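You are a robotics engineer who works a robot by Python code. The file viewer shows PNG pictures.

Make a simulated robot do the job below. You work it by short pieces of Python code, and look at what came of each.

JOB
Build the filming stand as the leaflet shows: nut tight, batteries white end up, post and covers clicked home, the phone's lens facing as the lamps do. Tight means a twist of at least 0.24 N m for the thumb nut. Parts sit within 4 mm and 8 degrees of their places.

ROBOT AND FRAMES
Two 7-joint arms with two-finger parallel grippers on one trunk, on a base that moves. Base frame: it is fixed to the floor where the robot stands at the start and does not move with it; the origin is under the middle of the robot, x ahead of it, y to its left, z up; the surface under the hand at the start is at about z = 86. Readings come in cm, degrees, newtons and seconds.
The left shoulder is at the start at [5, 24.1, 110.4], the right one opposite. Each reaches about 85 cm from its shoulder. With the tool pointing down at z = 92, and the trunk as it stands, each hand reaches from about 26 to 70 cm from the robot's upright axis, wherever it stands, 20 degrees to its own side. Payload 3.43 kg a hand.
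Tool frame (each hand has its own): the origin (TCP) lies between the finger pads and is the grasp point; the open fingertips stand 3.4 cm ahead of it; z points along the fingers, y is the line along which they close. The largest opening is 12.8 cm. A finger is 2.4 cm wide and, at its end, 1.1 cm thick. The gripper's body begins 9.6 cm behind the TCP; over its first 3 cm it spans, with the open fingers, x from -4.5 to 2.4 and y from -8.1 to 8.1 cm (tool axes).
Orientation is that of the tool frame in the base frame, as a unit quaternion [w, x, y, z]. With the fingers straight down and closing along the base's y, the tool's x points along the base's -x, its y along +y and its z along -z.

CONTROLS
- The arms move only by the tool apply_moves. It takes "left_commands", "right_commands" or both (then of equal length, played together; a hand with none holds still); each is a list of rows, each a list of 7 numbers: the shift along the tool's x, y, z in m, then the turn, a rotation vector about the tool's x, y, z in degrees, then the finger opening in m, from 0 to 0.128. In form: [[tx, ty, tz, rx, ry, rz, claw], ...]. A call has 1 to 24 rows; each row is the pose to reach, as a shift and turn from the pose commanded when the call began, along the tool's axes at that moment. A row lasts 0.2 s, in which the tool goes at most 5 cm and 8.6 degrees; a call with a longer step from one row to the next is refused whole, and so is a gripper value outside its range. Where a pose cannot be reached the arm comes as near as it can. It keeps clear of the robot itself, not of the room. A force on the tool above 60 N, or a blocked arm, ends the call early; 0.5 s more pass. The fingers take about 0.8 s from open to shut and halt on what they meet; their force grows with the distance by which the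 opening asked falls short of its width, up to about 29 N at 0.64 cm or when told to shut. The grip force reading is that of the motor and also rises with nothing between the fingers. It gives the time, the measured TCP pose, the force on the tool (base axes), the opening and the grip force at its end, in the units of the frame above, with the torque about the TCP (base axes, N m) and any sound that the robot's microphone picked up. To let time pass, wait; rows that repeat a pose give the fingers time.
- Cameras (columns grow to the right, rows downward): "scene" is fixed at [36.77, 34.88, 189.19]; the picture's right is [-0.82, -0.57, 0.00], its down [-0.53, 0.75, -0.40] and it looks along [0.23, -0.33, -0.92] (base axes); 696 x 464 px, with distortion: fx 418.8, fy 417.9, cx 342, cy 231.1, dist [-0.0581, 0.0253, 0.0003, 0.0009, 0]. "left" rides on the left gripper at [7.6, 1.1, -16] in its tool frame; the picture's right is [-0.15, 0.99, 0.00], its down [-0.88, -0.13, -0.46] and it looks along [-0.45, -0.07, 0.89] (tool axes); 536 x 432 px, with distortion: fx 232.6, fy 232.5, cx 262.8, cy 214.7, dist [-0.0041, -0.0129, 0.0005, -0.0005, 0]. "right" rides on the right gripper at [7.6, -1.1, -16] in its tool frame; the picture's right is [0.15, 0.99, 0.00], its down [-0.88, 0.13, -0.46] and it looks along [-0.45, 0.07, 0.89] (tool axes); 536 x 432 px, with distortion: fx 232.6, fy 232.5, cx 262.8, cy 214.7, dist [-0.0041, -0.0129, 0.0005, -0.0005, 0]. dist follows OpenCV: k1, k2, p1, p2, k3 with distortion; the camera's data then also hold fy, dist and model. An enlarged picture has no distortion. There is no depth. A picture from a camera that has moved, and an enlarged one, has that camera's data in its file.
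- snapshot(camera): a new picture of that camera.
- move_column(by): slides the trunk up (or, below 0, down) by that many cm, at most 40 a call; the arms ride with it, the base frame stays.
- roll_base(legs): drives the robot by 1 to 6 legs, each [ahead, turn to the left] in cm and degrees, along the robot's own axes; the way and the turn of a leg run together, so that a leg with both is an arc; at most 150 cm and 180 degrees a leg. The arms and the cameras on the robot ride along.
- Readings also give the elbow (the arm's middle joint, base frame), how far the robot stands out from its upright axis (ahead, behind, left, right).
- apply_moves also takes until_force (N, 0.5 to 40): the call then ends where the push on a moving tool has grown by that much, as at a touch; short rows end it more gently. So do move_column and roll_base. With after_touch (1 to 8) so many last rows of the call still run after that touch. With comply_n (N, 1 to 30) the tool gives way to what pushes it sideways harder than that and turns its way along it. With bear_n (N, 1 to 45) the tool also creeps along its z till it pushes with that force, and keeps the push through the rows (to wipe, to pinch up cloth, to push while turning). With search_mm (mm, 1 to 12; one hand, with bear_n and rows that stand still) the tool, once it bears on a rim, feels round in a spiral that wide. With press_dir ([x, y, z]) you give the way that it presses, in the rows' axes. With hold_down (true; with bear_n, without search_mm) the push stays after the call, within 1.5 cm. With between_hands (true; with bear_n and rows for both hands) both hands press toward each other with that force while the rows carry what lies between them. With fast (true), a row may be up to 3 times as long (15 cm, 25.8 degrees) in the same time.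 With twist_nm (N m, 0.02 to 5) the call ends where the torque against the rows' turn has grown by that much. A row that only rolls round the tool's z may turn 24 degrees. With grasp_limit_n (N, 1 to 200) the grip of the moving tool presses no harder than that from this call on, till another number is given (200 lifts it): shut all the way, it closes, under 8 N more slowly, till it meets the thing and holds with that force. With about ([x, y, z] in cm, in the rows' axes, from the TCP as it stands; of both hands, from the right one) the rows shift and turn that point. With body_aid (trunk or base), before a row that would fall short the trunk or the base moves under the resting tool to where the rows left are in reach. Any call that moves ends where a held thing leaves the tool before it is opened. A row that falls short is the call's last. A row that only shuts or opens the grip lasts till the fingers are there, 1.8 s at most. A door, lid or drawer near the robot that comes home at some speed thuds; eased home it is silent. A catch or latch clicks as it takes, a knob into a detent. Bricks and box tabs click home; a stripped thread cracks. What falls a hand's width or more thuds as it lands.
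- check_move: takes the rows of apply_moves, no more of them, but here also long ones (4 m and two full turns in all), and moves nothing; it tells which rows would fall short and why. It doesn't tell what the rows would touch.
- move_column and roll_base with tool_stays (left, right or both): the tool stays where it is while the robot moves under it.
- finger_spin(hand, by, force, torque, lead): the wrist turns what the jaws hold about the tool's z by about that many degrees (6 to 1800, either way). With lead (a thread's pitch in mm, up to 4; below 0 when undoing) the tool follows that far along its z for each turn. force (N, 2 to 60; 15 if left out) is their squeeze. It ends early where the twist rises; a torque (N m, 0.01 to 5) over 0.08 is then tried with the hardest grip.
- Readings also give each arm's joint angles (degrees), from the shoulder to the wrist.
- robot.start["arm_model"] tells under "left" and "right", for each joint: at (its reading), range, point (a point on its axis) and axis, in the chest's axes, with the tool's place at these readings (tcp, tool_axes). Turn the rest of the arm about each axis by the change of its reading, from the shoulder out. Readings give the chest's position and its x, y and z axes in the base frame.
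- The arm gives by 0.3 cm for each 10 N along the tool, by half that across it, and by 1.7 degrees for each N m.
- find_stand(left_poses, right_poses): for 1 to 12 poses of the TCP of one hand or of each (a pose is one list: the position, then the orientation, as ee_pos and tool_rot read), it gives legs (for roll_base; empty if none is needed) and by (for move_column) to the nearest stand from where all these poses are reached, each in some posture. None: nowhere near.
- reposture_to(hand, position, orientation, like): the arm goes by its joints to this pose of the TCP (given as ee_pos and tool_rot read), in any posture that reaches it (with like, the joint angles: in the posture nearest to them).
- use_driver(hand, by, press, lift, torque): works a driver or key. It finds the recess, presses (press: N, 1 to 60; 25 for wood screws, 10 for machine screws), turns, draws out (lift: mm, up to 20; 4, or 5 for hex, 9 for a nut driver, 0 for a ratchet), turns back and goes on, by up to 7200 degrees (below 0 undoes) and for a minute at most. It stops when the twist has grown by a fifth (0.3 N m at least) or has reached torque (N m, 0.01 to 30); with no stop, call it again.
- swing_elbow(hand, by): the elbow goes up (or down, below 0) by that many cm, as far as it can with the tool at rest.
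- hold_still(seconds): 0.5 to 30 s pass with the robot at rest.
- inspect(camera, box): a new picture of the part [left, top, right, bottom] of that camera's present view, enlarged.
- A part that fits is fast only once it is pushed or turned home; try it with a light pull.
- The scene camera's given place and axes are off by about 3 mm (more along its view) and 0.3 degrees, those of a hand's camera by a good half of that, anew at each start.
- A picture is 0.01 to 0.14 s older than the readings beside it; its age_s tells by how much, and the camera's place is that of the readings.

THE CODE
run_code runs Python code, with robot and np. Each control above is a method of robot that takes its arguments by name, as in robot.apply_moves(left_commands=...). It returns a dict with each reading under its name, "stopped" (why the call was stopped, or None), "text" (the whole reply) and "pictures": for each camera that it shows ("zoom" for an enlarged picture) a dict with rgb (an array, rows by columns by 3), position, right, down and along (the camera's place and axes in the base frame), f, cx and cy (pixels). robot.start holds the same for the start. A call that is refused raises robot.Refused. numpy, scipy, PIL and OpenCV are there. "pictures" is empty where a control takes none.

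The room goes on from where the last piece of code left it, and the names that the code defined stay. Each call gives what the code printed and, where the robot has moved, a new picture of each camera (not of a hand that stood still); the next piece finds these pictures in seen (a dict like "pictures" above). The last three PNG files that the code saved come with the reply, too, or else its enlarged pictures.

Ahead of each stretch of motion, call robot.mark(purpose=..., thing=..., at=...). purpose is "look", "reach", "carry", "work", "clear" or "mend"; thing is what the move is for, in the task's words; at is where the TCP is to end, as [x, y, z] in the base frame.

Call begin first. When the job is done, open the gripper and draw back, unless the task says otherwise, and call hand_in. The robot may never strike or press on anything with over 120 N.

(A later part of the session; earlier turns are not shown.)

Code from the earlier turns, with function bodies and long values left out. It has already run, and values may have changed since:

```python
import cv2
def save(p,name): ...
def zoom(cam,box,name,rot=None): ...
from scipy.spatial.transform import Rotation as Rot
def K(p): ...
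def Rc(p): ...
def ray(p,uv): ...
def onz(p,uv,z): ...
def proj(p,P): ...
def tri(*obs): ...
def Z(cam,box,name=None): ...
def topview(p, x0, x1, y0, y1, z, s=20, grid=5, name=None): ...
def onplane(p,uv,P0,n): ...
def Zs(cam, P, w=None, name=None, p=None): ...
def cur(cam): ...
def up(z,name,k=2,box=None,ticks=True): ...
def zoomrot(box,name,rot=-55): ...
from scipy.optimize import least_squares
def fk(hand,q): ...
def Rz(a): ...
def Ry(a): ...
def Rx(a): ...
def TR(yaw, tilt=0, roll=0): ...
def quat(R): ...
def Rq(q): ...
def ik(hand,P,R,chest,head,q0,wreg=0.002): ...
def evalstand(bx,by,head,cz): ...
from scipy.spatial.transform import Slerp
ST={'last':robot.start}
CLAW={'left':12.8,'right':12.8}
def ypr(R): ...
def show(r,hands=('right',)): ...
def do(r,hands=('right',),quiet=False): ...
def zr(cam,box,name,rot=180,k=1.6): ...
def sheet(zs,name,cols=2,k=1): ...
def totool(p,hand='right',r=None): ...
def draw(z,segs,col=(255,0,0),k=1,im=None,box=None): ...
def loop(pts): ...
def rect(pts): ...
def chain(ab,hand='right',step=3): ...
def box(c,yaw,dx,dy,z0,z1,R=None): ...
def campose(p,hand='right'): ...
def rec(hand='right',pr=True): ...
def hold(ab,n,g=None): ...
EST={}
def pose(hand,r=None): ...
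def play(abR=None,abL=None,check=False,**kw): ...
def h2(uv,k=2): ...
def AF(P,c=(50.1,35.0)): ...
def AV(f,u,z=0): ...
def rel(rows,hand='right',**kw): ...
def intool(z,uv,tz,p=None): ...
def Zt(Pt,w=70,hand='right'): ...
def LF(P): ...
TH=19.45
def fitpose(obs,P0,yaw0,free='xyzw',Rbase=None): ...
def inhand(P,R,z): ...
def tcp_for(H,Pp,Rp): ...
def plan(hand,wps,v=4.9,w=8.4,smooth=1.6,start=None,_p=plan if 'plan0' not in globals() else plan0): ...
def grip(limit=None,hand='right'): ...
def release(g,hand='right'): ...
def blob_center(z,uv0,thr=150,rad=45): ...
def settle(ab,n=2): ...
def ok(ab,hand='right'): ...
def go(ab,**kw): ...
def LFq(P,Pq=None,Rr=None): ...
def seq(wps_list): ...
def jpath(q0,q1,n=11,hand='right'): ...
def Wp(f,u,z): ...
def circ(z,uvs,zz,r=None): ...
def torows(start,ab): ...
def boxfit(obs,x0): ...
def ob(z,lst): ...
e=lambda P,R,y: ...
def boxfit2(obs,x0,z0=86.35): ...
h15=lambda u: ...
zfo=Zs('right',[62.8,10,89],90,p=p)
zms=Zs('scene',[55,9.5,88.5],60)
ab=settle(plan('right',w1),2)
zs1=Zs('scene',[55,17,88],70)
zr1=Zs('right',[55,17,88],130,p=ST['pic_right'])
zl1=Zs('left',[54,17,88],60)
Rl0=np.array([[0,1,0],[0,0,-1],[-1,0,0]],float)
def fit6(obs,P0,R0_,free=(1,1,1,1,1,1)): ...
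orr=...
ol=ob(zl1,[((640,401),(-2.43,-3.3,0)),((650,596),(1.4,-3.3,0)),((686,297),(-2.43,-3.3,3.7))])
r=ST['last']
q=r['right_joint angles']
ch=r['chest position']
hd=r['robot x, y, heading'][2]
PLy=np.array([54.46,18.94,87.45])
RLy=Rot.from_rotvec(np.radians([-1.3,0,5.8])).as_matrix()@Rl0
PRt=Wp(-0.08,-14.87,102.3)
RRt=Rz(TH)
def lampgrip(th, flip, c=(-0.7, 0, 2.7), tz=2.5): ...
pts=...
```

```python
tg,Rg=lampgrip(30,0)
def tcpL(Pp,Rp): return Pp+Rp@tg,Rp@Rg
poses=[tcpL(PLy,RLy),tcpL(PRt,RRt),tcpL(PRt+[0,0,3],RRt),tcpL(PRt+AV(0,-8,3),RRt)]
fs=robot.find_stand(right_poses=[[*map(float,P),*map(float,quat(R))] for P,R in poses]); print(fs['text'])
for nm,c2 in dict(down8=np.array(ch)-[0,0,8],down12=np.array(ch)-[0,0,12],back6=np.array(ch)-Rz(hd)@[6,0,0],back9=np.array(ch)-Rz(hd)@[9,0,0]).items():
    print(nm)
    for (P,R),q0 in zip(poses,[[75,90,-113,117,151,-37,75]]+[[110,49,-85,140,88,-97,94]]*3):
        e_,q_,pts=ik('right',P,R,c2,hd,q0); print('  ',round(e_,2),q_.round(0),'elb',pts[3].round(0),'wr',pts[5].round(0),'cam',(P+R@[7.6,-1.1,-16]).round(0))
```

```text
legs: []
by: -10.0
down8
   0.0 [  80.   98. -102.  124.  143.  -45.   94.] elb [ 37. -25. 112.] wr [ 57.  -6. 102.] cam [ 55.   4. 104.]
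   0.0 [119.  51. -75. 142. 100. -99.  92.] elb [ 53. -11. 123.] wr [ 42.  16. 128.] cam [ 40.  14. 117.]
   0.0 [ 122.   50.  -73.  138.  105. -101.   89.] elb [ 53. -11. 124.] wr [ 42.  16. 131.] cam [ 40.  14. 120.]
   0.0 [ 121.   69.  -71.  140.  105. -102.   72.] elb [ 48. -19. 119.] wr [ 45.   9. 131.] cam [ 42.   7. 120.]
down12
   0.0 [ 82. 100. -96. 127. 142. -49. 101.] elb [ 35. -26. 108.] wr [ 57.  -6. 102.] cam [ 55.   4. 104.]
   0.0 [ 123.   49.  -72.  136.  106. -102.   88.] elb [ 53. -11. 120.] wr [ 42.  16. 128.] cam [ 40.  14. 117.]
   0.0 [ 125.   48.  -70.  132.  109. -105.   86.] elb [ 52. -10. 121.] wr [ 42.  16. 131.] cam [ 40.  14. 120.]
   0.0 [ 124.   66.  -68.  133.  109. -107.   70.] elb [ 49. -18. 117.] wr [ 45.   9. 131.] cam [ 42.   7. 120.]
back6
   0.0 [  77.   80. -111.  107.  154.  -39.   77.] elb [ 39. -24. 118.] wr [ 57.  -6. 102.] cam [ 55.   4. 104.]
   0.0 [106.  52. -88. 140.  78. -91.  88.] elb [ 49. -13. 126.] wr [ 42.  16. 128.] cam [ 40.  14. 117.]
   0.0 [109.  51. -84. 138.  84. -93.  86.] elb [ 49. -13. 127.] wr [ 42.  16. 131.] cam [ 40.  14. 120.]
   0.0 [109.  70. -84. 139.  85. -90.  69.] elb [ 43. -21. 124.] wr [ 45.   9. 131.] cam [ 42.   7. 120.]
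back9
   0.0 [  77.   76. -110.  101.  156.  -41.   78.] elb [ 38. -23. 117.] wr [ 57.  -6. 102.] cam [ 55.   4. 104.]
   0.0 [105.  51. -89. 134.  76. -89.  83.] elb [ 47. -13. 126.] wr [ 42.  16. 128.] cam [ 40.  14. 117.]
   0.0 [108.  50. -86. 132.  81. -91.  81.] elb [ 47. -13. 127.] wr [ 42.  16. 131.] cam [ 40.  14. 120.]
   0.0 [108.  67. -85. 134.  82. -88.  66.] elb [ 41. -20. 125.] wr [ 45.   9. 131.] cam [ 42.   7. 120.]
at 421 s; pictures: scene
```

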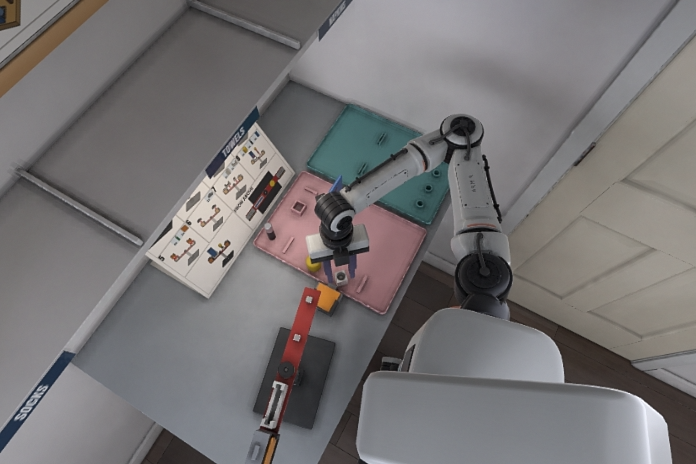

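```python
def boxpts(lo,hi,st=0.6):
    ax=[np.linspace(l,h,max(2,int(np.ceil((h-l)/st))+1)) for l,h in zip(lo,hi)]
    G=np.stack(np.meshgrid(*ax,indexing='ij'),-1).reshape(-1,3)
    m=np.zeros(len(G),bool)
    for k in range(3): m|=np.isclose(G[:,k],lo[k])|np.isclose(G[:,k],hi[k])
    return G[m]
def cyl(r,z0,z1): return np.array([[r*np.cos(a),r*np.sin(a),z] for a in np.linspace(0,2*np.pi,24,endpoint=False) for z in np.linspace(z0,z1,6)])
BODY=np.vstack([boxpts((-2.4,-8.1,-11.6),(2.4,8.1,-9.6),1),boxpts((-2.8,-8.1,-14.8),(2.8,8.1,-11.6),1),boxpts((-4.5,-2.3,-14.3),(-2.4,2.3,-9.9),1),cyl(4,-19.5,-14.8),cyl(5.3,-29,-19.5),boxpts((4,-3.2,-19.8),(10,1,-14.8),1)])
FING=np.vstack([boxpts((-1.2,0,0.1),(1.2,1.1,3.45),0.45),boxpts((-1.2,0,-7.8),(1.2,1.65,0.1),0.6),boxpts((-1.3,0,-9.6),(1.3,1.9,-7.8),0.7)])
def handpts(g): f=FING+[0,g/2,0]; return np.vstack([f,f*[1,-1,1]])
def OB(c,R,lo,hi): return (np.array(c,float),R,np.array(lo,float),np.array(hi,float))
RT=Rz(TH); A0=Wp(0,0,0)
OBS=dict(bar=OB(A0,RT,(-1.85,-18.4,101.6),(1.85,18.4,102.35)),pegRo=OB(A0,RT,(-.6,-15.45,102),(.6,-14.2,103.55)),pegRi=OB(A0,RT,(-.6,-7.2,102),(.6,-6,103.55)),nut=OB(A0,RT,(-1.6,-1.6,102),(1.6,1.6,104.45)),
 lampL=OB(A0,RT,(-2.5,11.4,102),(1.45,18.15,108.1)),handleL=OB(A0,RT,(-.4,13.5,102),(.4,16,109.1)),cradle=OB(A0,RT,(-1.1,2.55,102),(1.1,10.65,107.25)),post=OB(A0,RT,(-1.6,-1.6,86),(1.6,1.6,102)),base=OB(A0,RT,(-7,-10,86),(7,10,87.2)),
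 phone=OB((67.03,-5.4,0),Rz(6),(-.45,-3.55,86),(.45,3.55,101)),foam=OB((62.6,10,0),Rz(6),(-1.7,-1.7,86),(1.7,1.7,90.5)),mic=OB((76.5,10,0),Rz(6),(-.9,-.9,86),(.9,.9,93.6)),holder=OB((54.75,9.7,0),Rz(-41.8),(-1.38,-1.38,86),(1.38,1.38,89.85)),
 table=OB((0,0,0),Rz(6),(44,-50,80),(110,50,86.35)),wall=OB((44.8,-42.9,0),Rz(6.3),(-60,-20,0),(80,0,200)),shelf=OB((75.5,0,0),Rz(6.3),(0,-60,129),(40,60,136)))
LAMPR=dict(lampR=OB(A0,RT,(-2.55,-18.2,102),(1.4,-11.5,108.1)),handleR=OB(A0,RT,(-.5,-16.1,102),(.4,-13.6,109.1)))
def clear(ab,load=None,skip=(),extra=None,start=True,thr=2.0,g_min=0):
    P0,R0_=pose('right'); seqs=([(P0,R0_,max(CLAW['right'],g_min))] if start else [])+list(ab)
    obs={k:v for k,v in {**OBS,**(extra or {})}.items() if k not in skip}; res={}
    t=np.arange(len(seqs)); Ps=np.array([a[0] for a in seqs]); sl=Slerp(t,Rot.from_matrix(np.array([a[1] for a in seqs]))); gs=np.maximum([a[2] for a in seqs],g_min)
    for tt in np.arange(0,t[-1]+1e-6,0.25):
        for lag in (0,1):
            w=np.clip(tt+np.linspace(-0.8,0.8,5)*lag,0,t[-1]); P=np.array([np.interp(w,t,Ps[:,k]).mean() for k in range(3)]); R=sl(tt).as_matrix()
            sets=dict(finger=handpts(np.interp(tt,t,gs)),body=BODY)
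            if load is not None: sets['load']=load
            for sn,pt in sets.items():
                Wd=pt@R.T+P
                for k,(c,Rr,lo,hi) in obs.items():
                    L=(Wd-c)@Rr; dd=np.linalg.norm(np.maximum(np.maximum(lo-L,L-hi),0),axis=1).min()
                    if dd<res.get((k,sn),(99,0))[0]: res[(k,sn)]=(dd,tt)
    out=sorted([(round(float(v[0]),2),k[0],k[1],'row %.2f'%v[1]) for k,v in res.items() if v[0]<thr]); print('clearance',out); return out
clear(ab,extra=LAMPR,start=False)
```

```text
clearance [(0.0, 'lampR', 'finger', 'row 7.75'), (0.31, 'handleR', 'finger', 'row 7.00'), (0.41, 'cradle', 'finger', 'row 1.50'), (1.08, 'holder', 'finger', 'row 15.00')]
at 421 s; pictures: none, as the robot has not moved
```

```python
zf=Zs('right',[62.7,10,89],90,p=ST['pic_right']); up(zf,'a.png')
robot.mark(purpose='mend',thing='lamp',at=[54.9,14.1,89.5])
r=do(robot.move_column(by=-10,tool_stays='both'),('right','left')); EST.pop('right',None)
print(r['chest position'])
p=rec()
```

```text
right t 422.6 P [55.04  9.33 94.06] ypr [137.99  10.06   0.05] F [0.1, -0.6, -0.6] M [-0.01, -0.02, 0.01] gap 4.23 gf 0.1 q [90.8, 76.1, -76.1, 128.0, 108.6, -97.2, -64.9] elb [47.2, -20.95, 111.24]
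left t 422.6 P [ 34.69  70.96 109.99] ypr [119.09 -77.89   0.57] F [0.0, -0.7, -0.2] M [-0.02, 0.02, -0.04] gap 12.79 gf 0.1 q [117.8, 105.6, -102.2, 99.1, -17.6, 89.8, -73.9] elb [-1.75, 77.16, 106.88]
TEXT ['stops so far: 1, the hardest at 74 N']
[16.16, 25.59, 110.32]
camTCP [55.1   9.48 94.17] [137.88  10.29  -0.08]
at 423 s; pictures: scene, a.png
```

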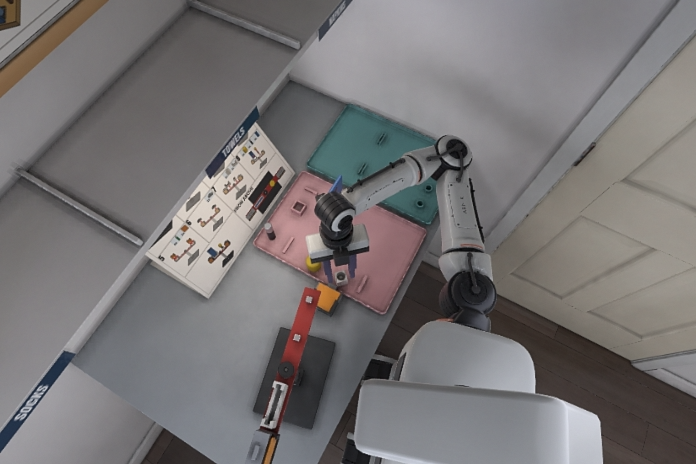

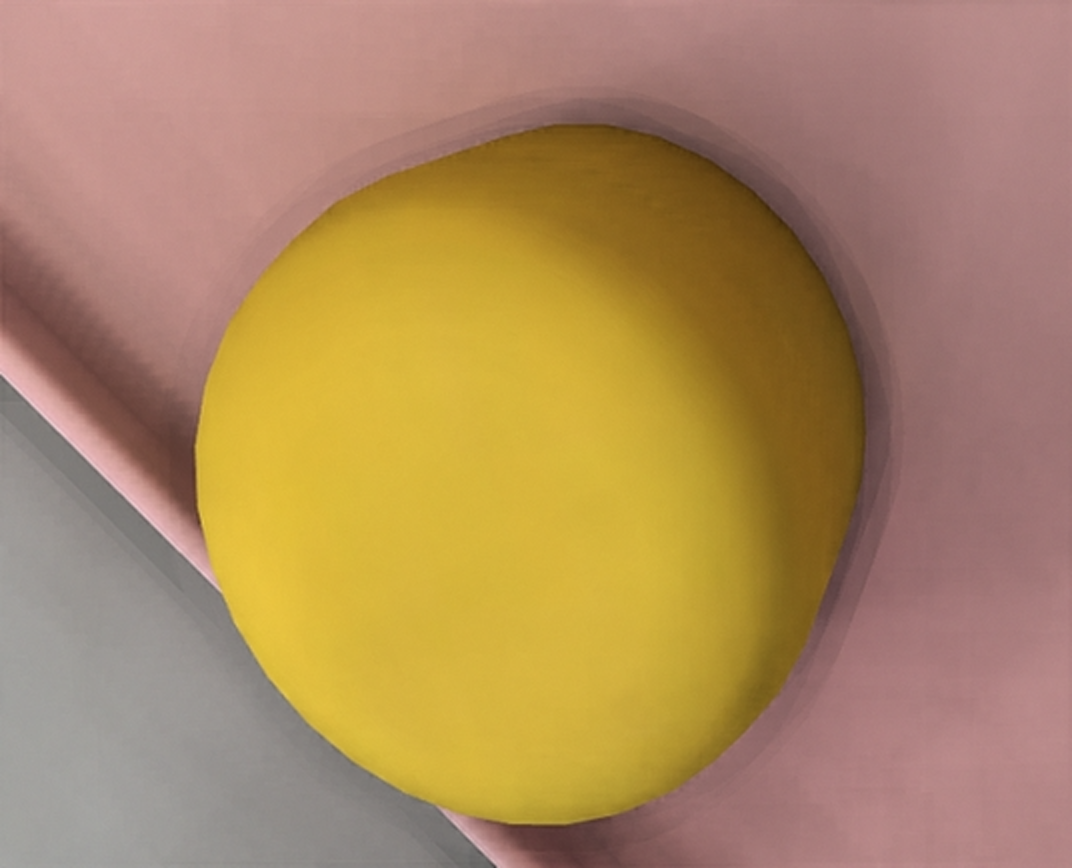

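```python
def ymask(z):
    h=cv2.cvtColor(np.asarray(z['rgb']).astype(np.uint8),cv2.COLOR_RGB2HSV); m=((h[...,0]>14)&(h[...,0]<32)&(h[...,1]>140)).astype(np.uint8)
    n,lab,stt,_=cv2.connectedComponentsWithStats(m); i=1+np.argmax(stt[1:,4]); return np.argwhere(lab==i)[:,::-1].astype(float)
DIRS=np.array([[np.cos(a),np.sin(a)] for a in np.linspace(0,2*np.pi,36,endpoint=False)])
def foampts(x,z0=86.35):
    cx,cy,R,H,rt,rb=x; out=[]
    for a in np.linspace(0,np.pi/2,6):
        for (rr,zz) in ((R-rt+rt*np.cos(a),H-rt+rt*np.sin(a)),(R-rb+rb*np.cos(a),rb-rb*np.sin(a))):
            out+= [[cx+rr*np.cos(b),cy+rr*np.sin(b),z0+zz] for b in np.linspace(0,2*np.pi,48,endpoint=False)]
    return np.array(out)
sup=[(z,(ymask(z)@DIRS.T).max(0)+0.5) for z in (zf,zfo)]
def f(x): return np.concatenate([(proj(z,foampts(x))@DIRS.T).max(0)-s for z,s in sup])
o=least_squares(f,[62.7,10,1.7,4.2,0.8,0.4],loss='soft_l1'); FO=o.x; print(FO.round(2),np.sqrt((o.fun**2).mean()))
def TZ(zd,yaw):
    zd=np.array(zd,float)/np.linalg.norm(zd); ax=np.cross([0,0,-1],zd); an=np.arcsin(np.linalg.norm(ax))
    return (Rot.from_rotvec(ax/np.linalg.norm(ax)*an).as_matrix() if an>1e-6 else np.eye(3))@TR(yaw)
Pp,Rp=tcpL(PLy,RLy); zd=lambda t:[-0.1*np.sin(np.radians(t)),np.sin(np.radians(t)),-np.cos(np.radians(t))]
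P0,_=pose('right'); PRE=Pp+[0.2,-2.0,2.6]
w1=[dict(P=P0+[0,-0.8,2.5],v=2.5,g=4.4),dict(P=[55.3,5,100],R=TZ(zd(12),60),g=5.5),dict(P=[55.3,4.5,100],R=TZ(zd(26),-30),g=7),dict(P=[55.3,8.5,96],R=TZ(zd(52),-80),g=8.0),dict(P=PRE+[0,-0.4,1.0],R=Rp,g=8.0),dict(P=PRE,v=0.8)]
ab=settle(plan('right',w1),2); print(len(ab),ok(ab)); chain(ab,step=4)
LY=dict(lampLy=OB(PLy,RLy,(-2.43,-3.3,0),(1.4,3.3,5.73)))
clear(ab,extra=LY,thr=3)
clear([(Pp,Rp,7.8)]*2,extra=LY,start=False,thr=3)
```

```text
[62.5  10.29  1.93  5.    1.84  0.5 ] 4.20244999646934
34 True
[55.1  9.2 94.9] 0.0 [ 92.  76. -75. 127. 110. -98. -65.] elb [ 47. -21. 111.] wr [ 58.   6. 118.]
[55.2  7.4 97.8] 0.0 [  96.   81.  -73.  127.  114. -101.  -42.] elb [ 45. -22. 112.] wr [ 58.   4. 121.]
[55.3  5.9 99.2] 0.0 [  98.   85.  -72.  128.  115. -101.  -12.] elb [ 43. -23. 112.] wr [ 57.   1. 122.]
[ 55.3   4.9 100. ] 0.0 [  99.   88.  -71.  127.  117. -101.   18.] elb [ 41. -24. 111.] wr [ 57.  -1. 123.]
[ 55.3   4.7 100. ] 0.0 [ 98.  92. -72. 125. 120. -97.  46.] elb [ 40. -25. 111.] wr [ 57.  -3. 122.]
[ 55.3   4.6 100. ] 0.0 [ 97.  96. -72. 125. 122. -93.  74.] elb [ 37. -25. 111.] wr [ 57.  -5. 121.]
[55.3  6.2 98.3] 0.0 [ 92. 101. -78. 124. 129. -82.  93.] elb [ 35. -26. 111.] wr [ 58.  -8. 117.]
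[55.3  9.4 95.2] 0.0 [ 86. 106. -89. 125. 139. -63. 104.] elb [ 32. -26. 111.] wr [ 57.  -9. 109.]
[55.1 12.1 92.1] 0.0 [ 83. 102. -97. 125. 143. -53.  99.] elb [ 34. -26. 111.] wr [ 57.  -8. 104.]
[55.1 12.1 92.1] 0.0 [ 83. 102. -97. 125. 143. -53.  99.] elb [ 34. -26. 111.] wr [ 57.  -8. 104.]
clearance [(0.67, 'lampLy', 'finger', 'row 30.50'), (0.84, 'foam', 'finger', 'row 32.00'), (1.0, 'holder', 'finger', 'row 0.00'), (1.42, 'phone', 'body', 'row 29.25'), (2.94, 'table', 'finger', 'row 32.00')]
clearance [(0.0, 'foam', 'finger', 'row 0.00'), (0.34, 'table', 'finger', 'row 0.00'), (0.6, 'lampLy', 'finger', 'row 0.00'), (1.5, 'holder', 'finger', 'row 0.00')]
at 423 s; pictures: scene
```

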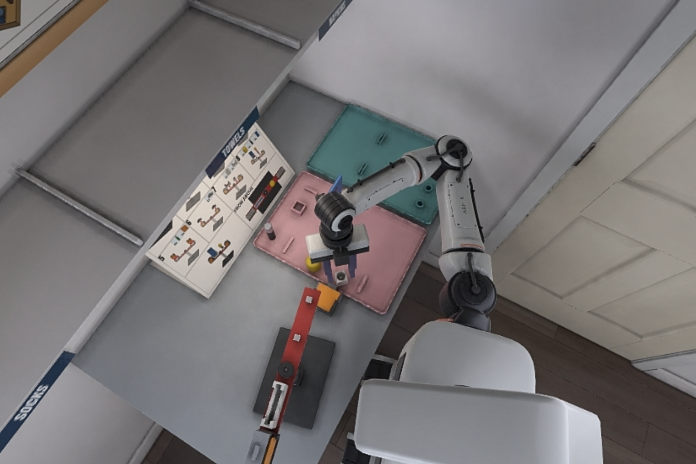

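```python
zfs=Zs('scene',[62.7,10,89],50)
ims=[zf,zfo,zfs,zms]
sup=[(z,(ymask(z)@DIRS.T).max(0)+0.5) for z in ims]
def fit1(idx,fix=None):
    def f(x):
        out=[]
        for k,i in enumerate(idx):
            z,s=sup[i]; e_=(proj(z,foampts([x[4+2*k],x[5+2*k],*x[:4]]))@DIRS.T).max(0)-s; out.append(e_)
        return np.concatenate(out)
    o=least_squares(f,[1.7,4.2,0.8,0.4]+[62.7,10]*len(idx),loss='cauchy',f_scale=0.7); print(idx,o.x.round(2),np.median(np.abs(o.fun)).round(2),np.abs(o.fun).max().round(1)); return o.x
x=fit1([0,1]); fit1([1])
tiles=[]
for k,i in enumerate([0,1]):
    im=np.asarray(ims[i]['rgb']).astype(np.uint8).copy(); h=cv2.convexHull(proj(ims[i],foampts([x[4+2*k],x[5+2*k],*x[:4]])).astype(np.float32)); cv2.polylines(im,[h.round().astype(np.int32)],True,(0,0,255),1); tiles.append(im)
sheet(tiles+[zfs],'a.png',cols=3)
```

```text
[0, 1] [ 1.83  4.89  0.77  1.15 62.49 10.01 62.72  9.86] 0.43 6.6
[1] [ 1.83  4.67  0.67  0.82 62.67 10.03] 0.24 3.4
at 423 s; pictures: none, as the robot has not moved
```

```python
OBS['foam']=OB((62.6,10,0),Rz(6),(-1.83,-1.83,86),(1.83,1.83,91.1))
tg,Rg=lampgrip(30,0,c=(-0.85,0,2.3),tz=2.4)
Pp,Rp=tcpL(PLy,RLy); print(Pp); P0,_=pose('right'); PRE=Pp+[0.05,-1.6,2.3]
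w1=[dict(P=P0+[0,-0.8,2.5],v=2.5,g=4.4),dict(P=[55.0,5,100],R=TZ(zd(12),60),g=5.5),dict(P=[54.6,4.5,100],R=TZ(zd(26),-30),g=7),dict(P=[54.6,9,96.3],R=TZ(zd(52),-80),g=7.8),dict(P=PRE+[0,-0.4,1.0],R=Rp,g=7.8),dict(P=PRE,v=0.8)]
ab=settle(plan('right',w1),2); print(len(ab))
out=clear(ab,extra=LY,thr=3)
Pq,Rq2=tcpL(PRt,RRt)
w2=[dict(P=Pp,t=1),dict(P=Pp+[0,-1,4],v=2),dict(P=[54.5,6,101],R=TZ(zd(35),-60)),dict(P=[52,7,109],R=TR(-10,15)),dict(P=Pq+AV(-1,-5,4),R=Rq2),dict(P=Pq+[0,0,3]),dict(P=Pq)]
print(ok(seq([w1,w2])))
robot.mark(purpose='mend',thing='lamp',at=Pp.tolist())
r=go(ab)
p=rec()
za=Zs('right',PLy+RLy@[-1,0,2.8],150,p=p); up(za,'a.png')
zl=Zs('left',[56,14,90],90); up(zl,'b.png')
```

```text
[54.90008094 14.63150834 89.59863883]
34
clearance [(0.4, 'lampLy', 'finger', 'row 30.50'), (0.55, 'foam', 'finger', 'row 32.00'), (1.0, 'holder', 'finger', 'row 0.00'), (1.85, 'phone', 'body', 'row 29.50'), (2.73, 'table', 'finger', 'row 32.00')]
True
right t 430.5 P [54.94 12.81 91.8 ] ypr [-84.21 -58.47  -0.1 ] F [-0.2, -0.2, -1.5] M [0.02, -0.04, -0.01] gap 7.75 gf 0.0 q [81.6, 101.5, -96.0, 126.1, 142.3, -51.2, 99.7] elb [34.49, -25.85, 110.77]
TEXT ["right joints allow a turn about the tool's z of: [70.0, -280.0]", 'stops so far: 1, the hardest at 74 N']
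camTCP [54.74 12.69 91.71] [-84.13 -58.41  -0.11]
at 431 s; pictures: scene, right, a.png, b.png
```

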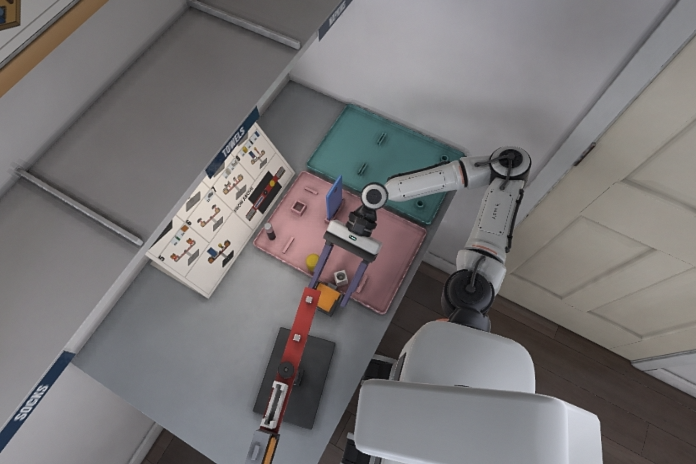

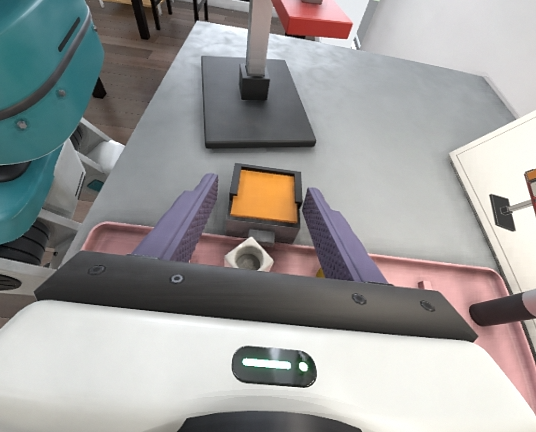

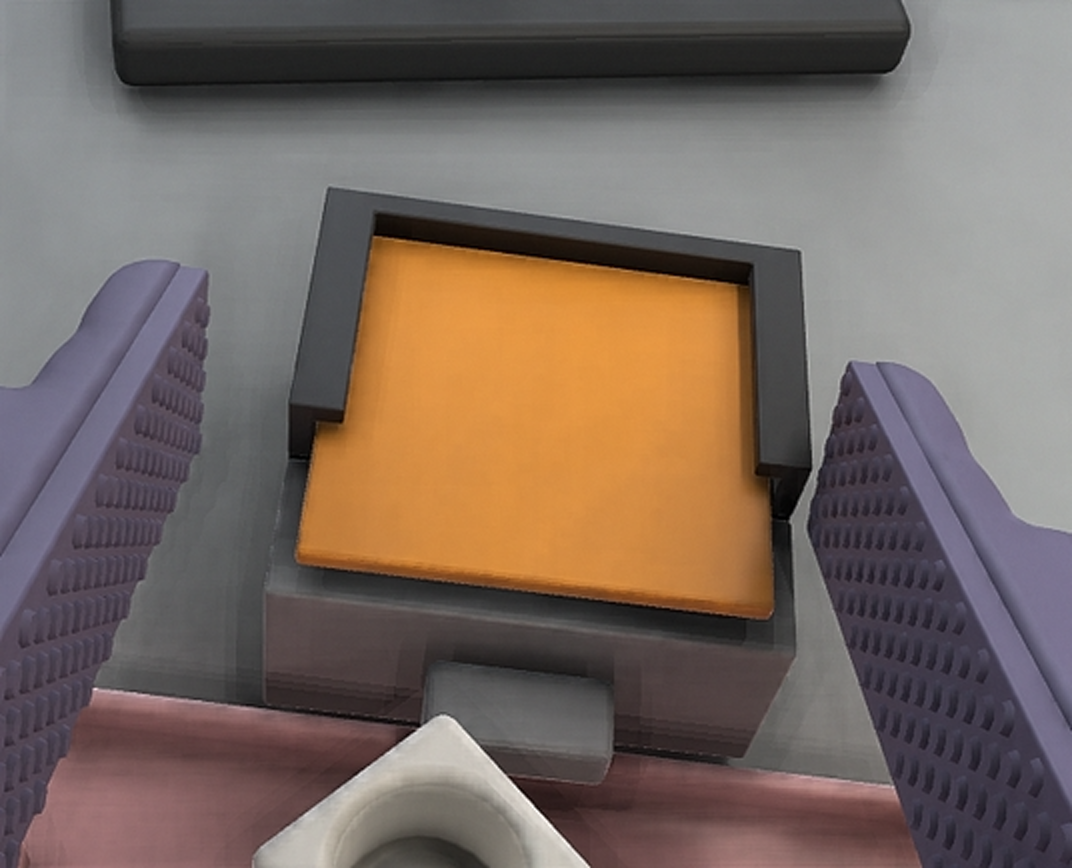

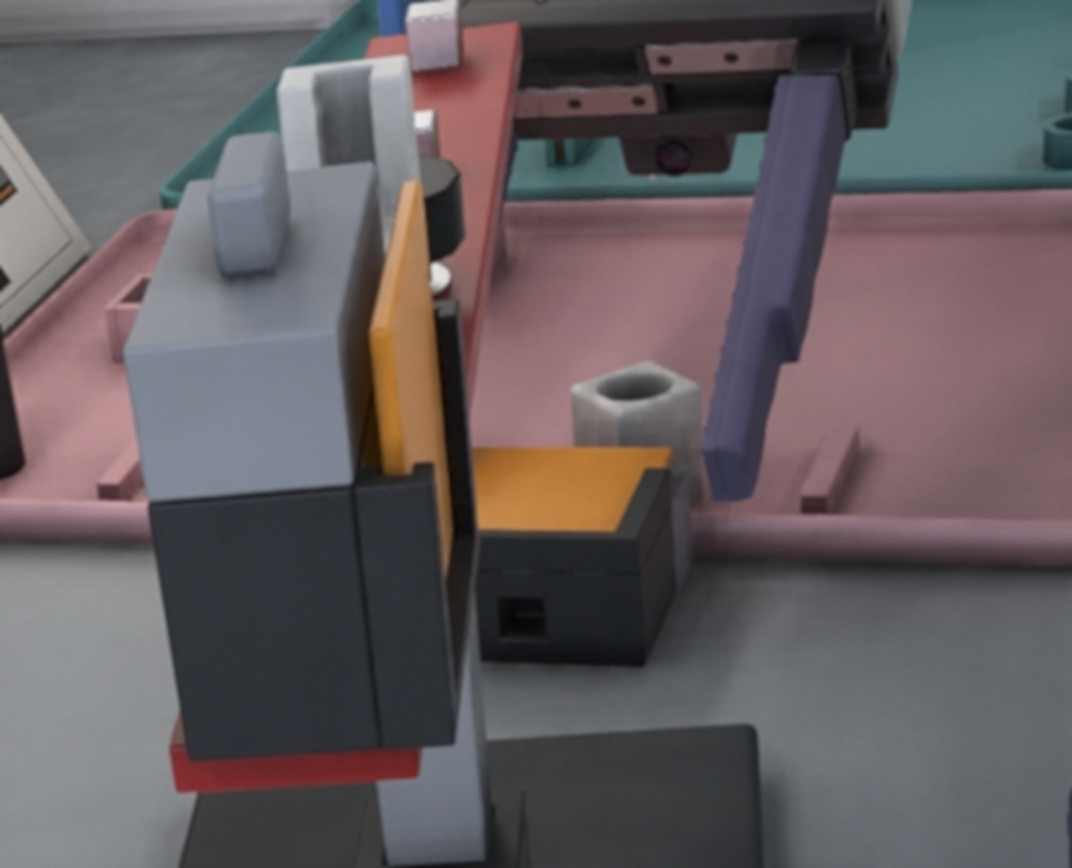

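```python
o5=ob(za,[((329,187),(-2.43,-3.3,0)),((801,252),(-2.43,3.3,0)),((289,402),(-2.43,-3.3,3.7)),((811,469),(-2.43,3.3,3.7)),((264,590),(-1.4,-3.3,5.73)),((795,653),(-1.4,3.3,5.73)),((263,704),(1.4,-3.3,5.73)),((745,758),(1.4,3.3,5.73))])
Pn,Rn=fit6(o5,PLy,RLy)
Pc,Rc_=campose(za); Pp2,Rp2=tcpL(Pn,Rn); print('target',Pp2.round(2),ypr(Rp2).round(1),'delta',(Pp2-Pc).round(2),'tool',(Rc_.T@(Pp2-Pc)).round(2))
zff=Zs('scene',[60,11,90],60); up(zff,'a.png',k=1.5)
```

```text
fit6 [54.52 18.71 87.38] rot [-1.2   0.05  0.96] rms 1.49
target [55.04 14.45 89.62] [-83.6 -57.5  -0.5] delta [ 0.29  1.76 -2.09] tool [-0.88  0.48  2.56]
at 431 s; pictures: a.png
```

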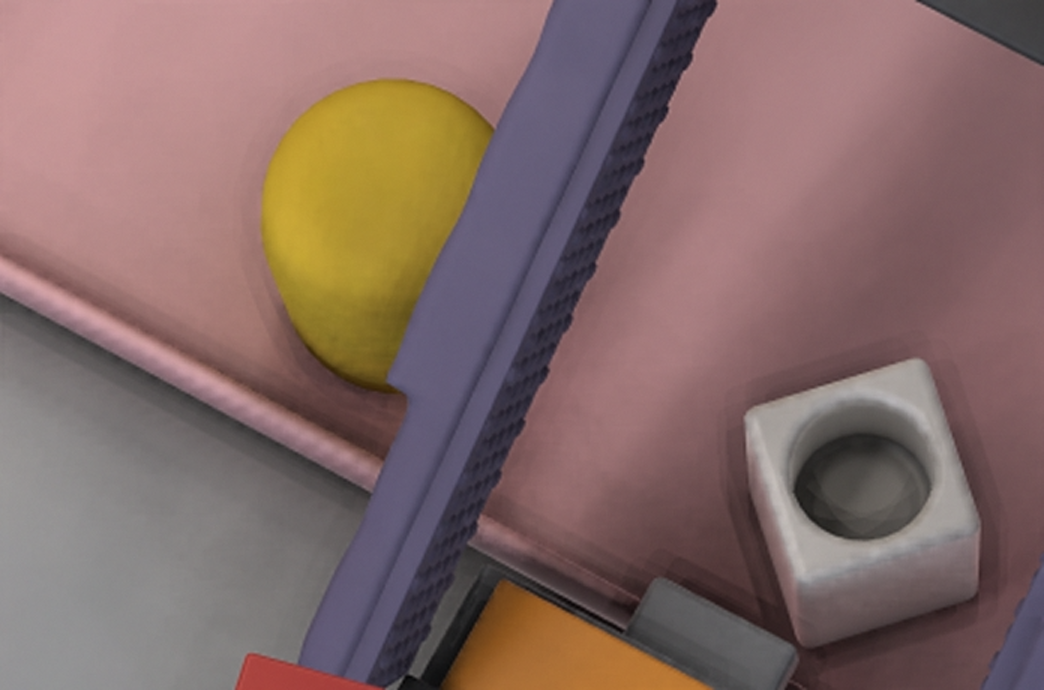

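```python
yt=Rc_[:,1]; d=(Pp2-Pc)-0.12*yt-np.array([0.05,0.14,0.05]); lat=(d@yt)*yt; rest=d-lat; print(d,lat)
r=rel([(lat,7.75),(lat+rest*0.3,7.6),(lat+rest*0.65,7.45),(d,7.45),(d,7.45)],until_force=3)
p=rec()
za=Zs('right',PLy+RLy@[-1,0,2.8],170,p=p); up(za,'a.png')
zl=Zs('left',[54,15,89],60); up(zl,'b.png')
zff=Zs('scene',[58,13,90],80); up(zff,'c.png',k=1.5)
```

```text
[ 0.12460905  1.60436435 -2.13722678] [ 0.29090734  0.03034941 -0.00028404]
right t 432.3 P [54.91 14.24 89.74] ypr [-84.21 -58.47  -0.1 ] F [0.0, 0.8, -0.1] M [-0.03, -0.02, -0.02] gap 7.45 gf 0.1 q [79.3, 98.0, -98.2, 126.0, 141.4, -46.1, 98.2] elb [36.32, -25.83, 110.71]
TEXT ["right joints allow a turn about the tool's z of: [70.0, -280.0]", 'stops so far: 1, the hardest at 74 N']
camTCP [54.9  14.45 89.53] [-84.34 -58.52  -0.19]
at 432 s; pictures: scene, right, a.png, b.png, c.png
```

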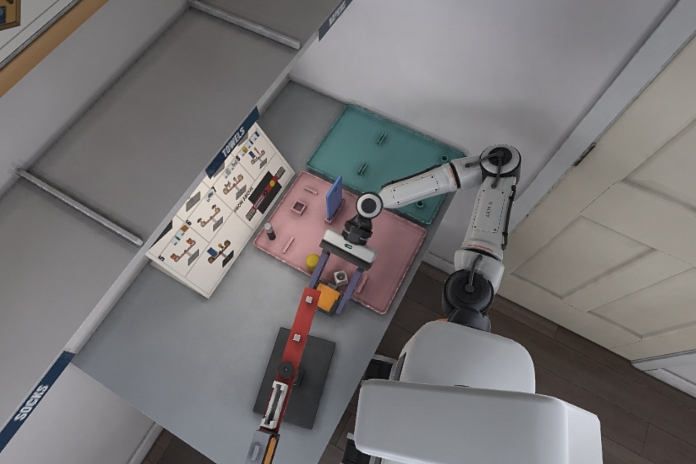

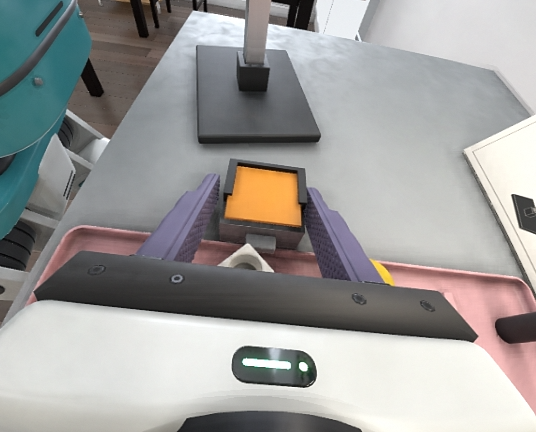

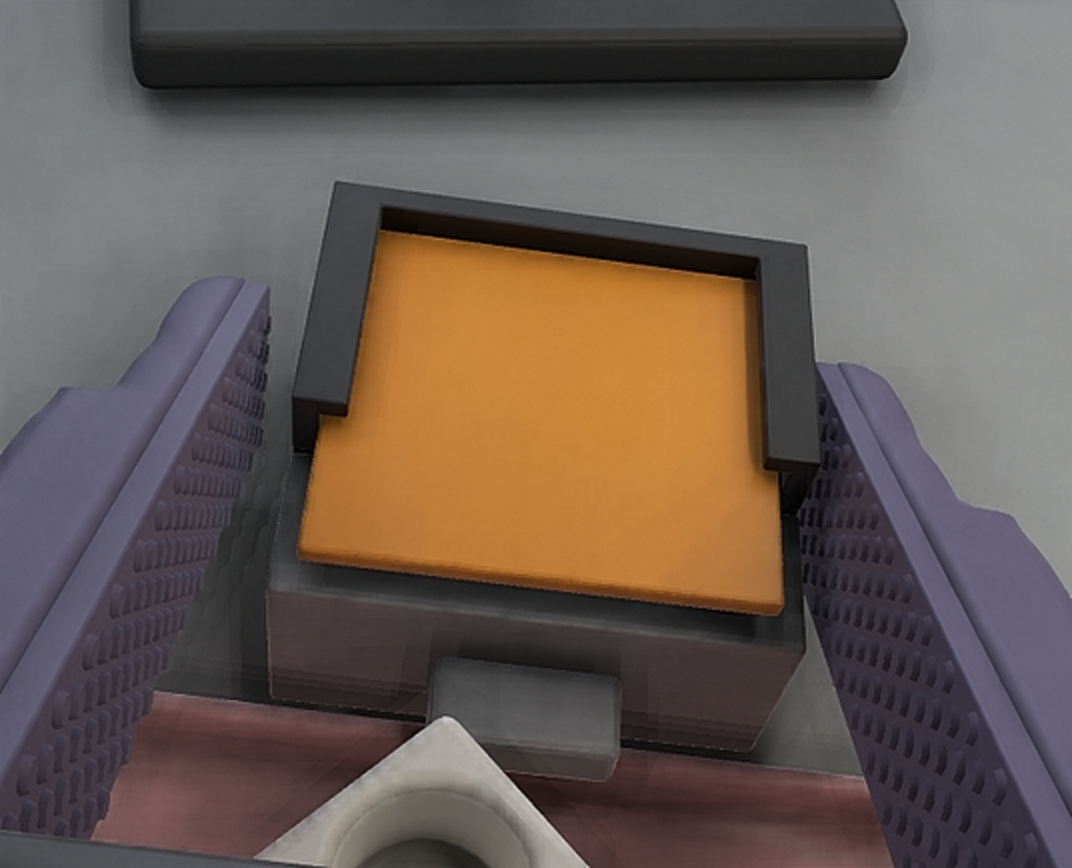

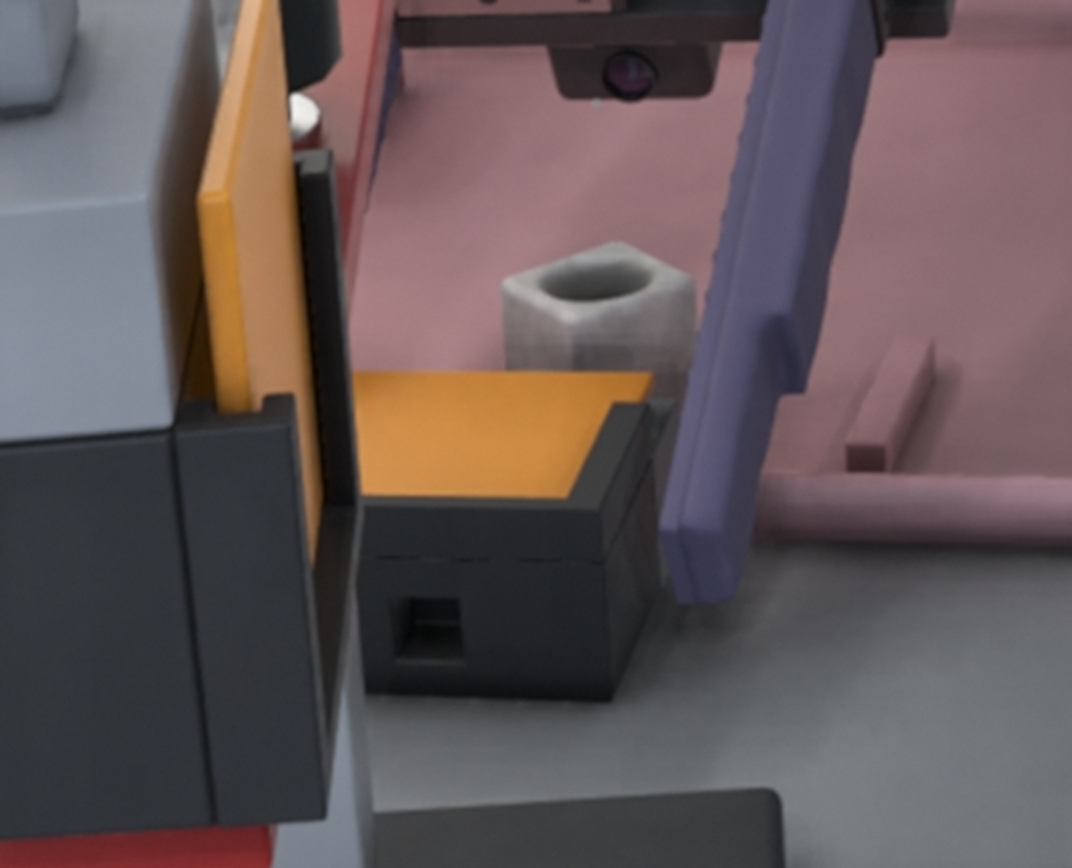

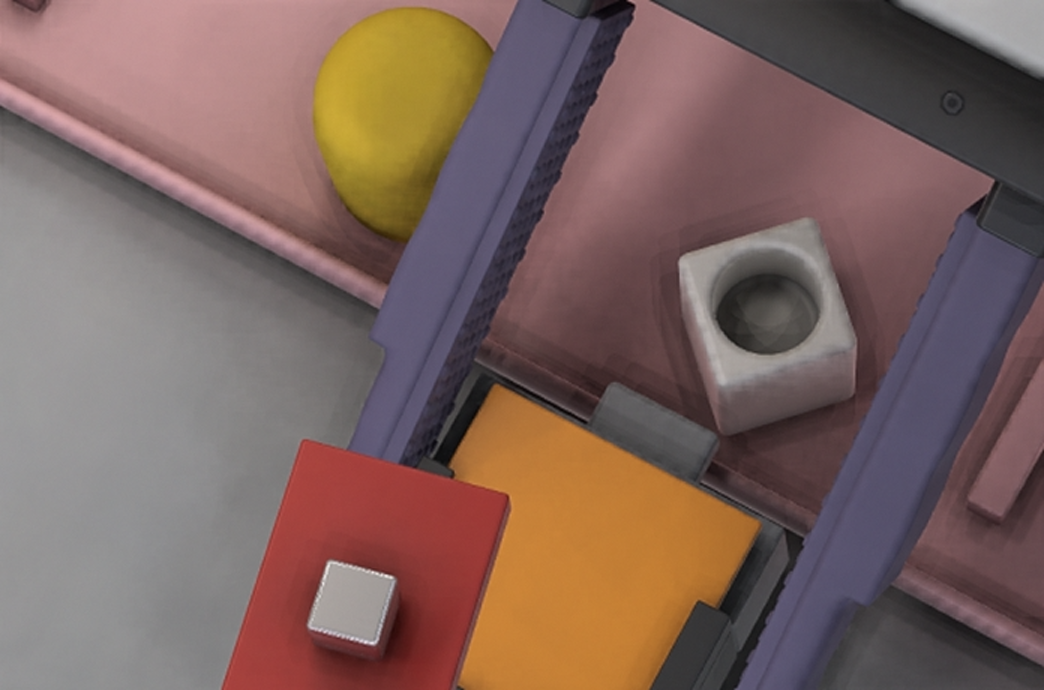

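```python
r=rel([(0.12*yt,6.9)],grasp_limit_n=25)
r=grip(25)
assert 6.3<r['right_finger_gap']<6.8
p=rec(); zg=Zt([0,0,1.5],170)
P0,_=pose('right')
ab=settle(plan('right',[dict(P=P0+[0,0,1.5],v=1.5),dict(P=P0+[0,0,4.0],v=2.5)]),1)
r=go(ab)
p=rec(); zh=Zt([0,0,1.5],170); up(zg,'a.png'); up(zh,'b.png')
```

```text
right t 433.2 P [55.08 14.4  89.73] ypr [-84.29 -58.4   -0.24] F [0.1, 0.5, 0.4] M [-0.04, -0.02, 0.02] gap 6.93 gf 0.0 q [79.4, 97.6, -98.0, 125.8, 141.3, -46.1, 98.6] elb [36.54, -25.7, 110.71]
TEXT ["right joints allow a turn about the tool's z of: [70.0, -280.0]", 'stops so far: 1, the hardest at 74 N']
right t 434.2 P [55.09 14.43 89.81] ypr [-84.26 -58.57  -0.03] F [0.6, -0.2, -0.2] M [-0.01, -0.02, 0.01] gap 6.55 gf 23.3 q [79.4, 97.8, -98.0, 126.0, 141.4, -46.1, 98.4] elb [36.3, -25.67, 110.59]
TEXT ["right joints allow a turn about the tool's z of: [70.0, -280.0]", 'stops so far: 1, the hardest at 74 N']
camTCP [55.   14.42 89.67] [-84.09 -58.48   0.12]
right t 435.3 P [54.99 14.47 93.61] ypr [-84.13 -58.39   0.03] F [0.4, -0.7, -1.4] M [-0.02, 0.02, 0.0] gap 6.55 gf 23.4 q [82.8, 99.9, -92.3, 127.8, 140.8, -51.1, 106.4] elb [35.39, -26.0, 110.62]
TEXT ["right joints allow a turn about the tool's z of: [70.0, -280.0]", 'stops so far: 1, the hardest at 74 N']
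camTCP [54.89 14.43 93.48] [-84.13 -58.4   -0.02]
at 435 s; pictures: scene, right, a.png, b.png
```

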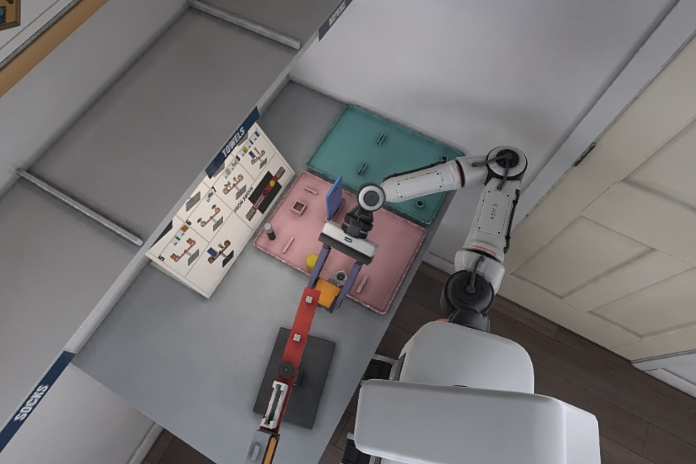

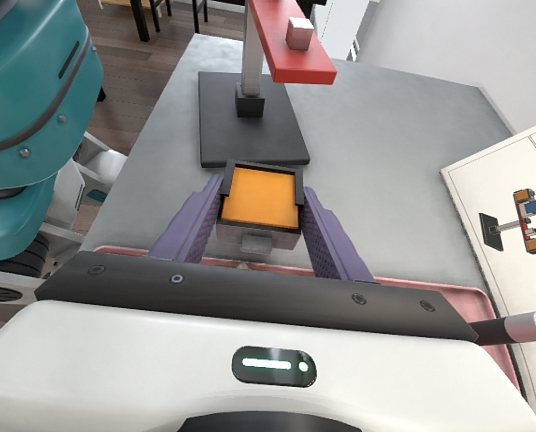

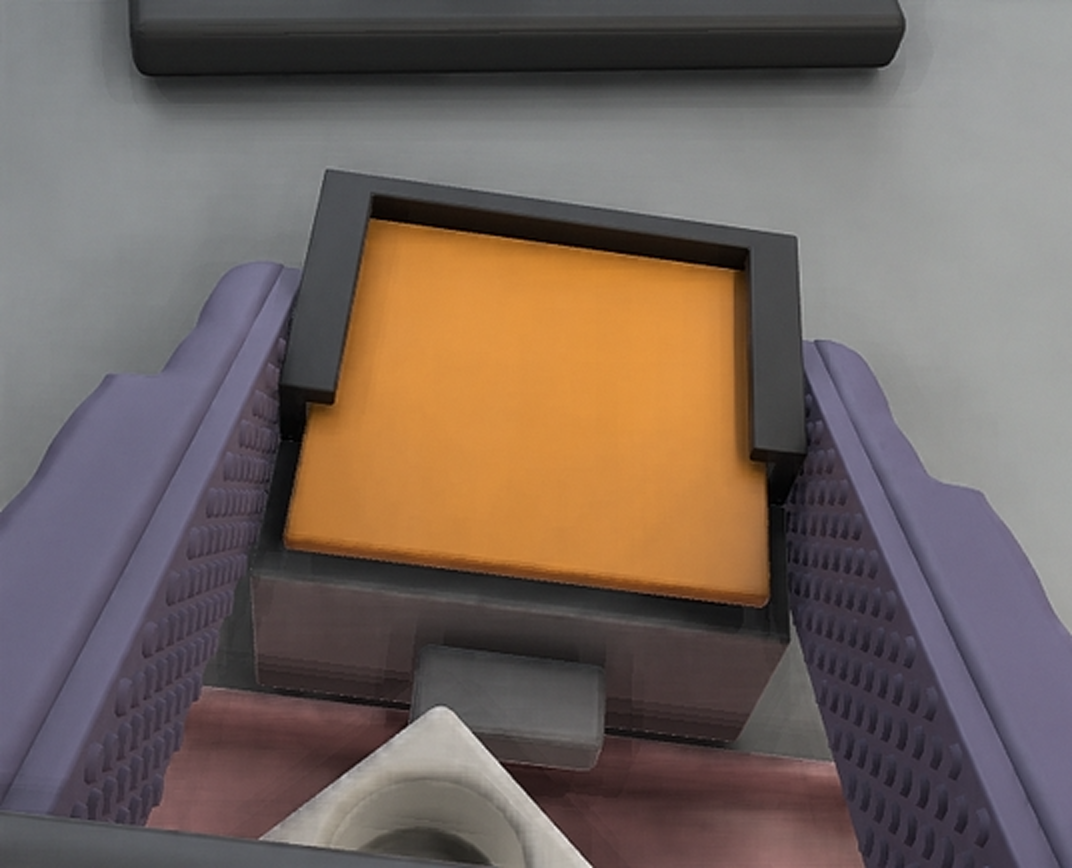

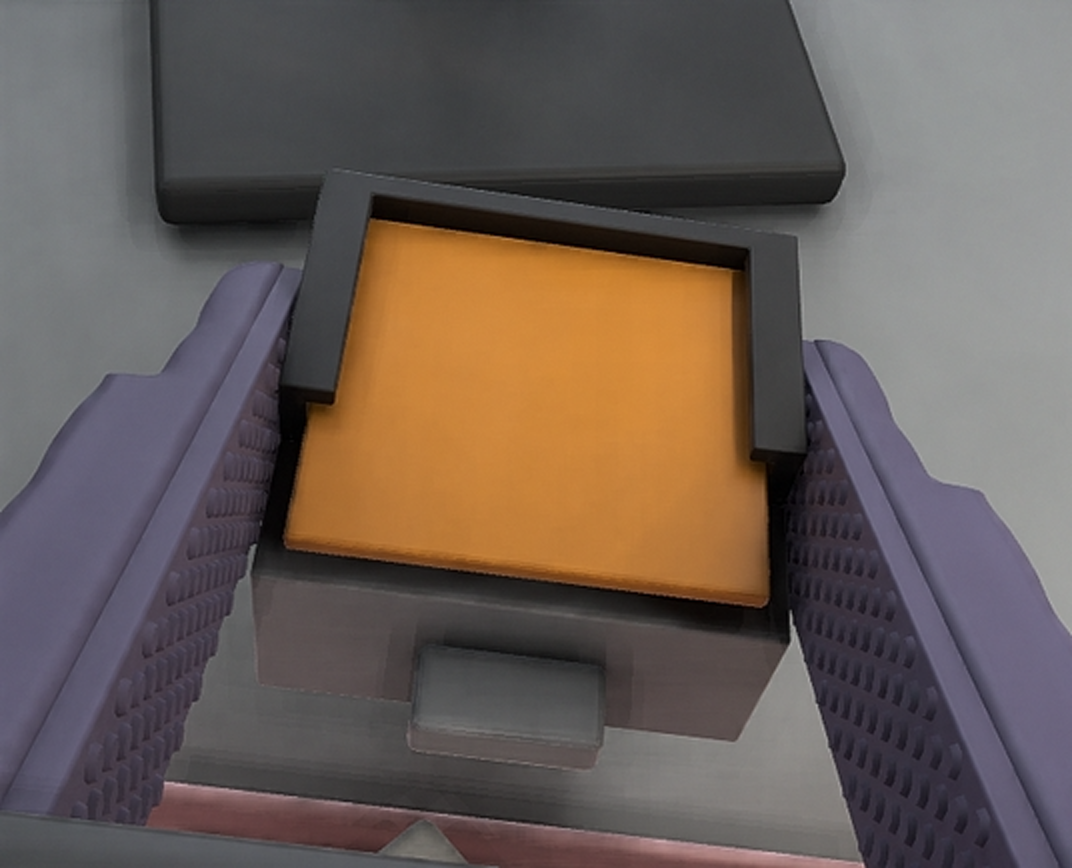

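```python
o6=ob(zh,[((325,168),(-2.43,-3.3,0)),((797,237),(-2.43,3.3,0)),((279,383),(-2.43,-3.3,3.7)),((806,455),(-2.43,3.3,3.7)),((249,574),(-1.4,-3.3,5.73)),((791,643),(-1.4,3.3,5.73)),((256,683),(1.4,-3.3,5.73)),((739,741),(1.4,3.3,5.73))])
Pn,Rn=fit6(o6,PLy+[0,0,4],RLy); HL=inhand(Pn,Rn,zh); print(HL[0].round(2),HL[1].round(3))
Pq,Rq2=tcp_for(HL,PRt,RRt); print(Pq,ypr(Rq2))
LOADL=boxpts((-2.43,-3.3,0),(1.4,3.3,6.7),0.6)@HL[1].T+HL[0]
P0,R0n=pose('right'); PH=Pq+[0,0,1.75]
w2=[dict(P=[54.3,9.5,97],R=TZ(zd(48),-80)),dict(P=[53.5,6,103],R=TZ(zd(26),-55)),dict(P=[53,8,110],R=TR(-8,17)),dict(P=PH+AV(-0.5,-5,2.5),R=Rq2),dict(P=PH+[0,0,1.6],v=3),dict(P=PH+[0,0,0.6],v=1.2),dict(P=PH,v=0.5)]
ab=settle(plan('right',w2),2); print(len(ab),ok(ab+[(Pq,Rq2,0)])); chain(ab,step=3)
print([round(float(np.degrees(np.arcsin((R@HL[1])[2,2])))) for P,R,g in ab])
out=clear(ab,load=LOADL,thr=3,g_min=6.6)
```

```text
fit6 [54.41 18.74 91.21] rot [-1.15  0.21  0.49] rms 1.44
[ 0.35 -0.03  4.88] [[-0.873 -0.002 -0.488]
 [-0.006  1.     0.007]
 [ 0.488  0.009 -0.873]]
[ 53.02199851  20.25088077 106.72578082] [19.5903914  29.18438819  0.46585648]
24 True
[54.7 13.3 94.3] 0.0 [ 84. 102. -90. 129. 139. -54. 109.] elb [ 34. -26. 111.] wr [ 57.  -6. 107.]
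[53.9  7.9 99.7] 0.0 [ 91. 102. -74. 128. 130. -79. 116.] elb [ 34. -26. 110.] wr [ 56.  -7. 118.]
[ 53.4   6.2 103.7] 0.0 [100.  92. -65. 127. 125. -98. 114.] elb [ 39. -25. 111.] wr [ 54.  -3. 126.]
[ 53.2   7.  106.6] 0.0 [ 107.   78.  -61.  128.  122. -111.  110.] elb [ 46. -21. 113.] wr [ 51.   3. 130.]
[ 53.    7.9 109.4] 0.0 [ 127.   68.  -76.  131.  120. -115.   99.] elb [ 48. -19. 119.] wr [ 47.   8. 132.]
[ 53.8  12.7 110.6] 0.0 [ 127.   62.  -72.  134.  114. -109.   85.] elb [ 49. -17. 120.] wr [ 44.  11. 132.]
[ 53.2  19.5 110. ] 0.0 [ 125.   51.  -73.  135.  109. -102.   86.] elb [ 52. -12. 123.] wr [ 42.  15. 131.]
[ 53.   20.3 108.5] 0.0 [ 124.   50.  -74.  137.  106. -100.   88.] elb [ 52. -11. 122.] wr [ 42.  16. 129.]
[ 53.   20.3 108.5] 0.0 [ 124.   50.  -74.  137.  106. -100.   88.] elb [ 52. -11. 122.] wr [ 42.  16. 129.]
[5, 11, 17, 23, 29, 35, 41, 47, 52, 58, 64, 70, 75, 79, 82, 86, 89, 90, 90, 90, 90, 90, 90, 90]
clearance [(0.47, 'holder', 'load', 'row 0.00'), (0.5, 'pegRo', 'load', 'row 22.00'), (1.7, 'bar', 'load', 'row 22.00'), (2.2, 'foam', 'load', 'row 0.50'), (2.51, 'bar', 'finger', 'row 22.00'), (2.62, 'foam', 'finger', 'row 0.00'), (2.69, 'phone', 'body', 'row 1.25')]
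at 435 s; pictures: scene
```

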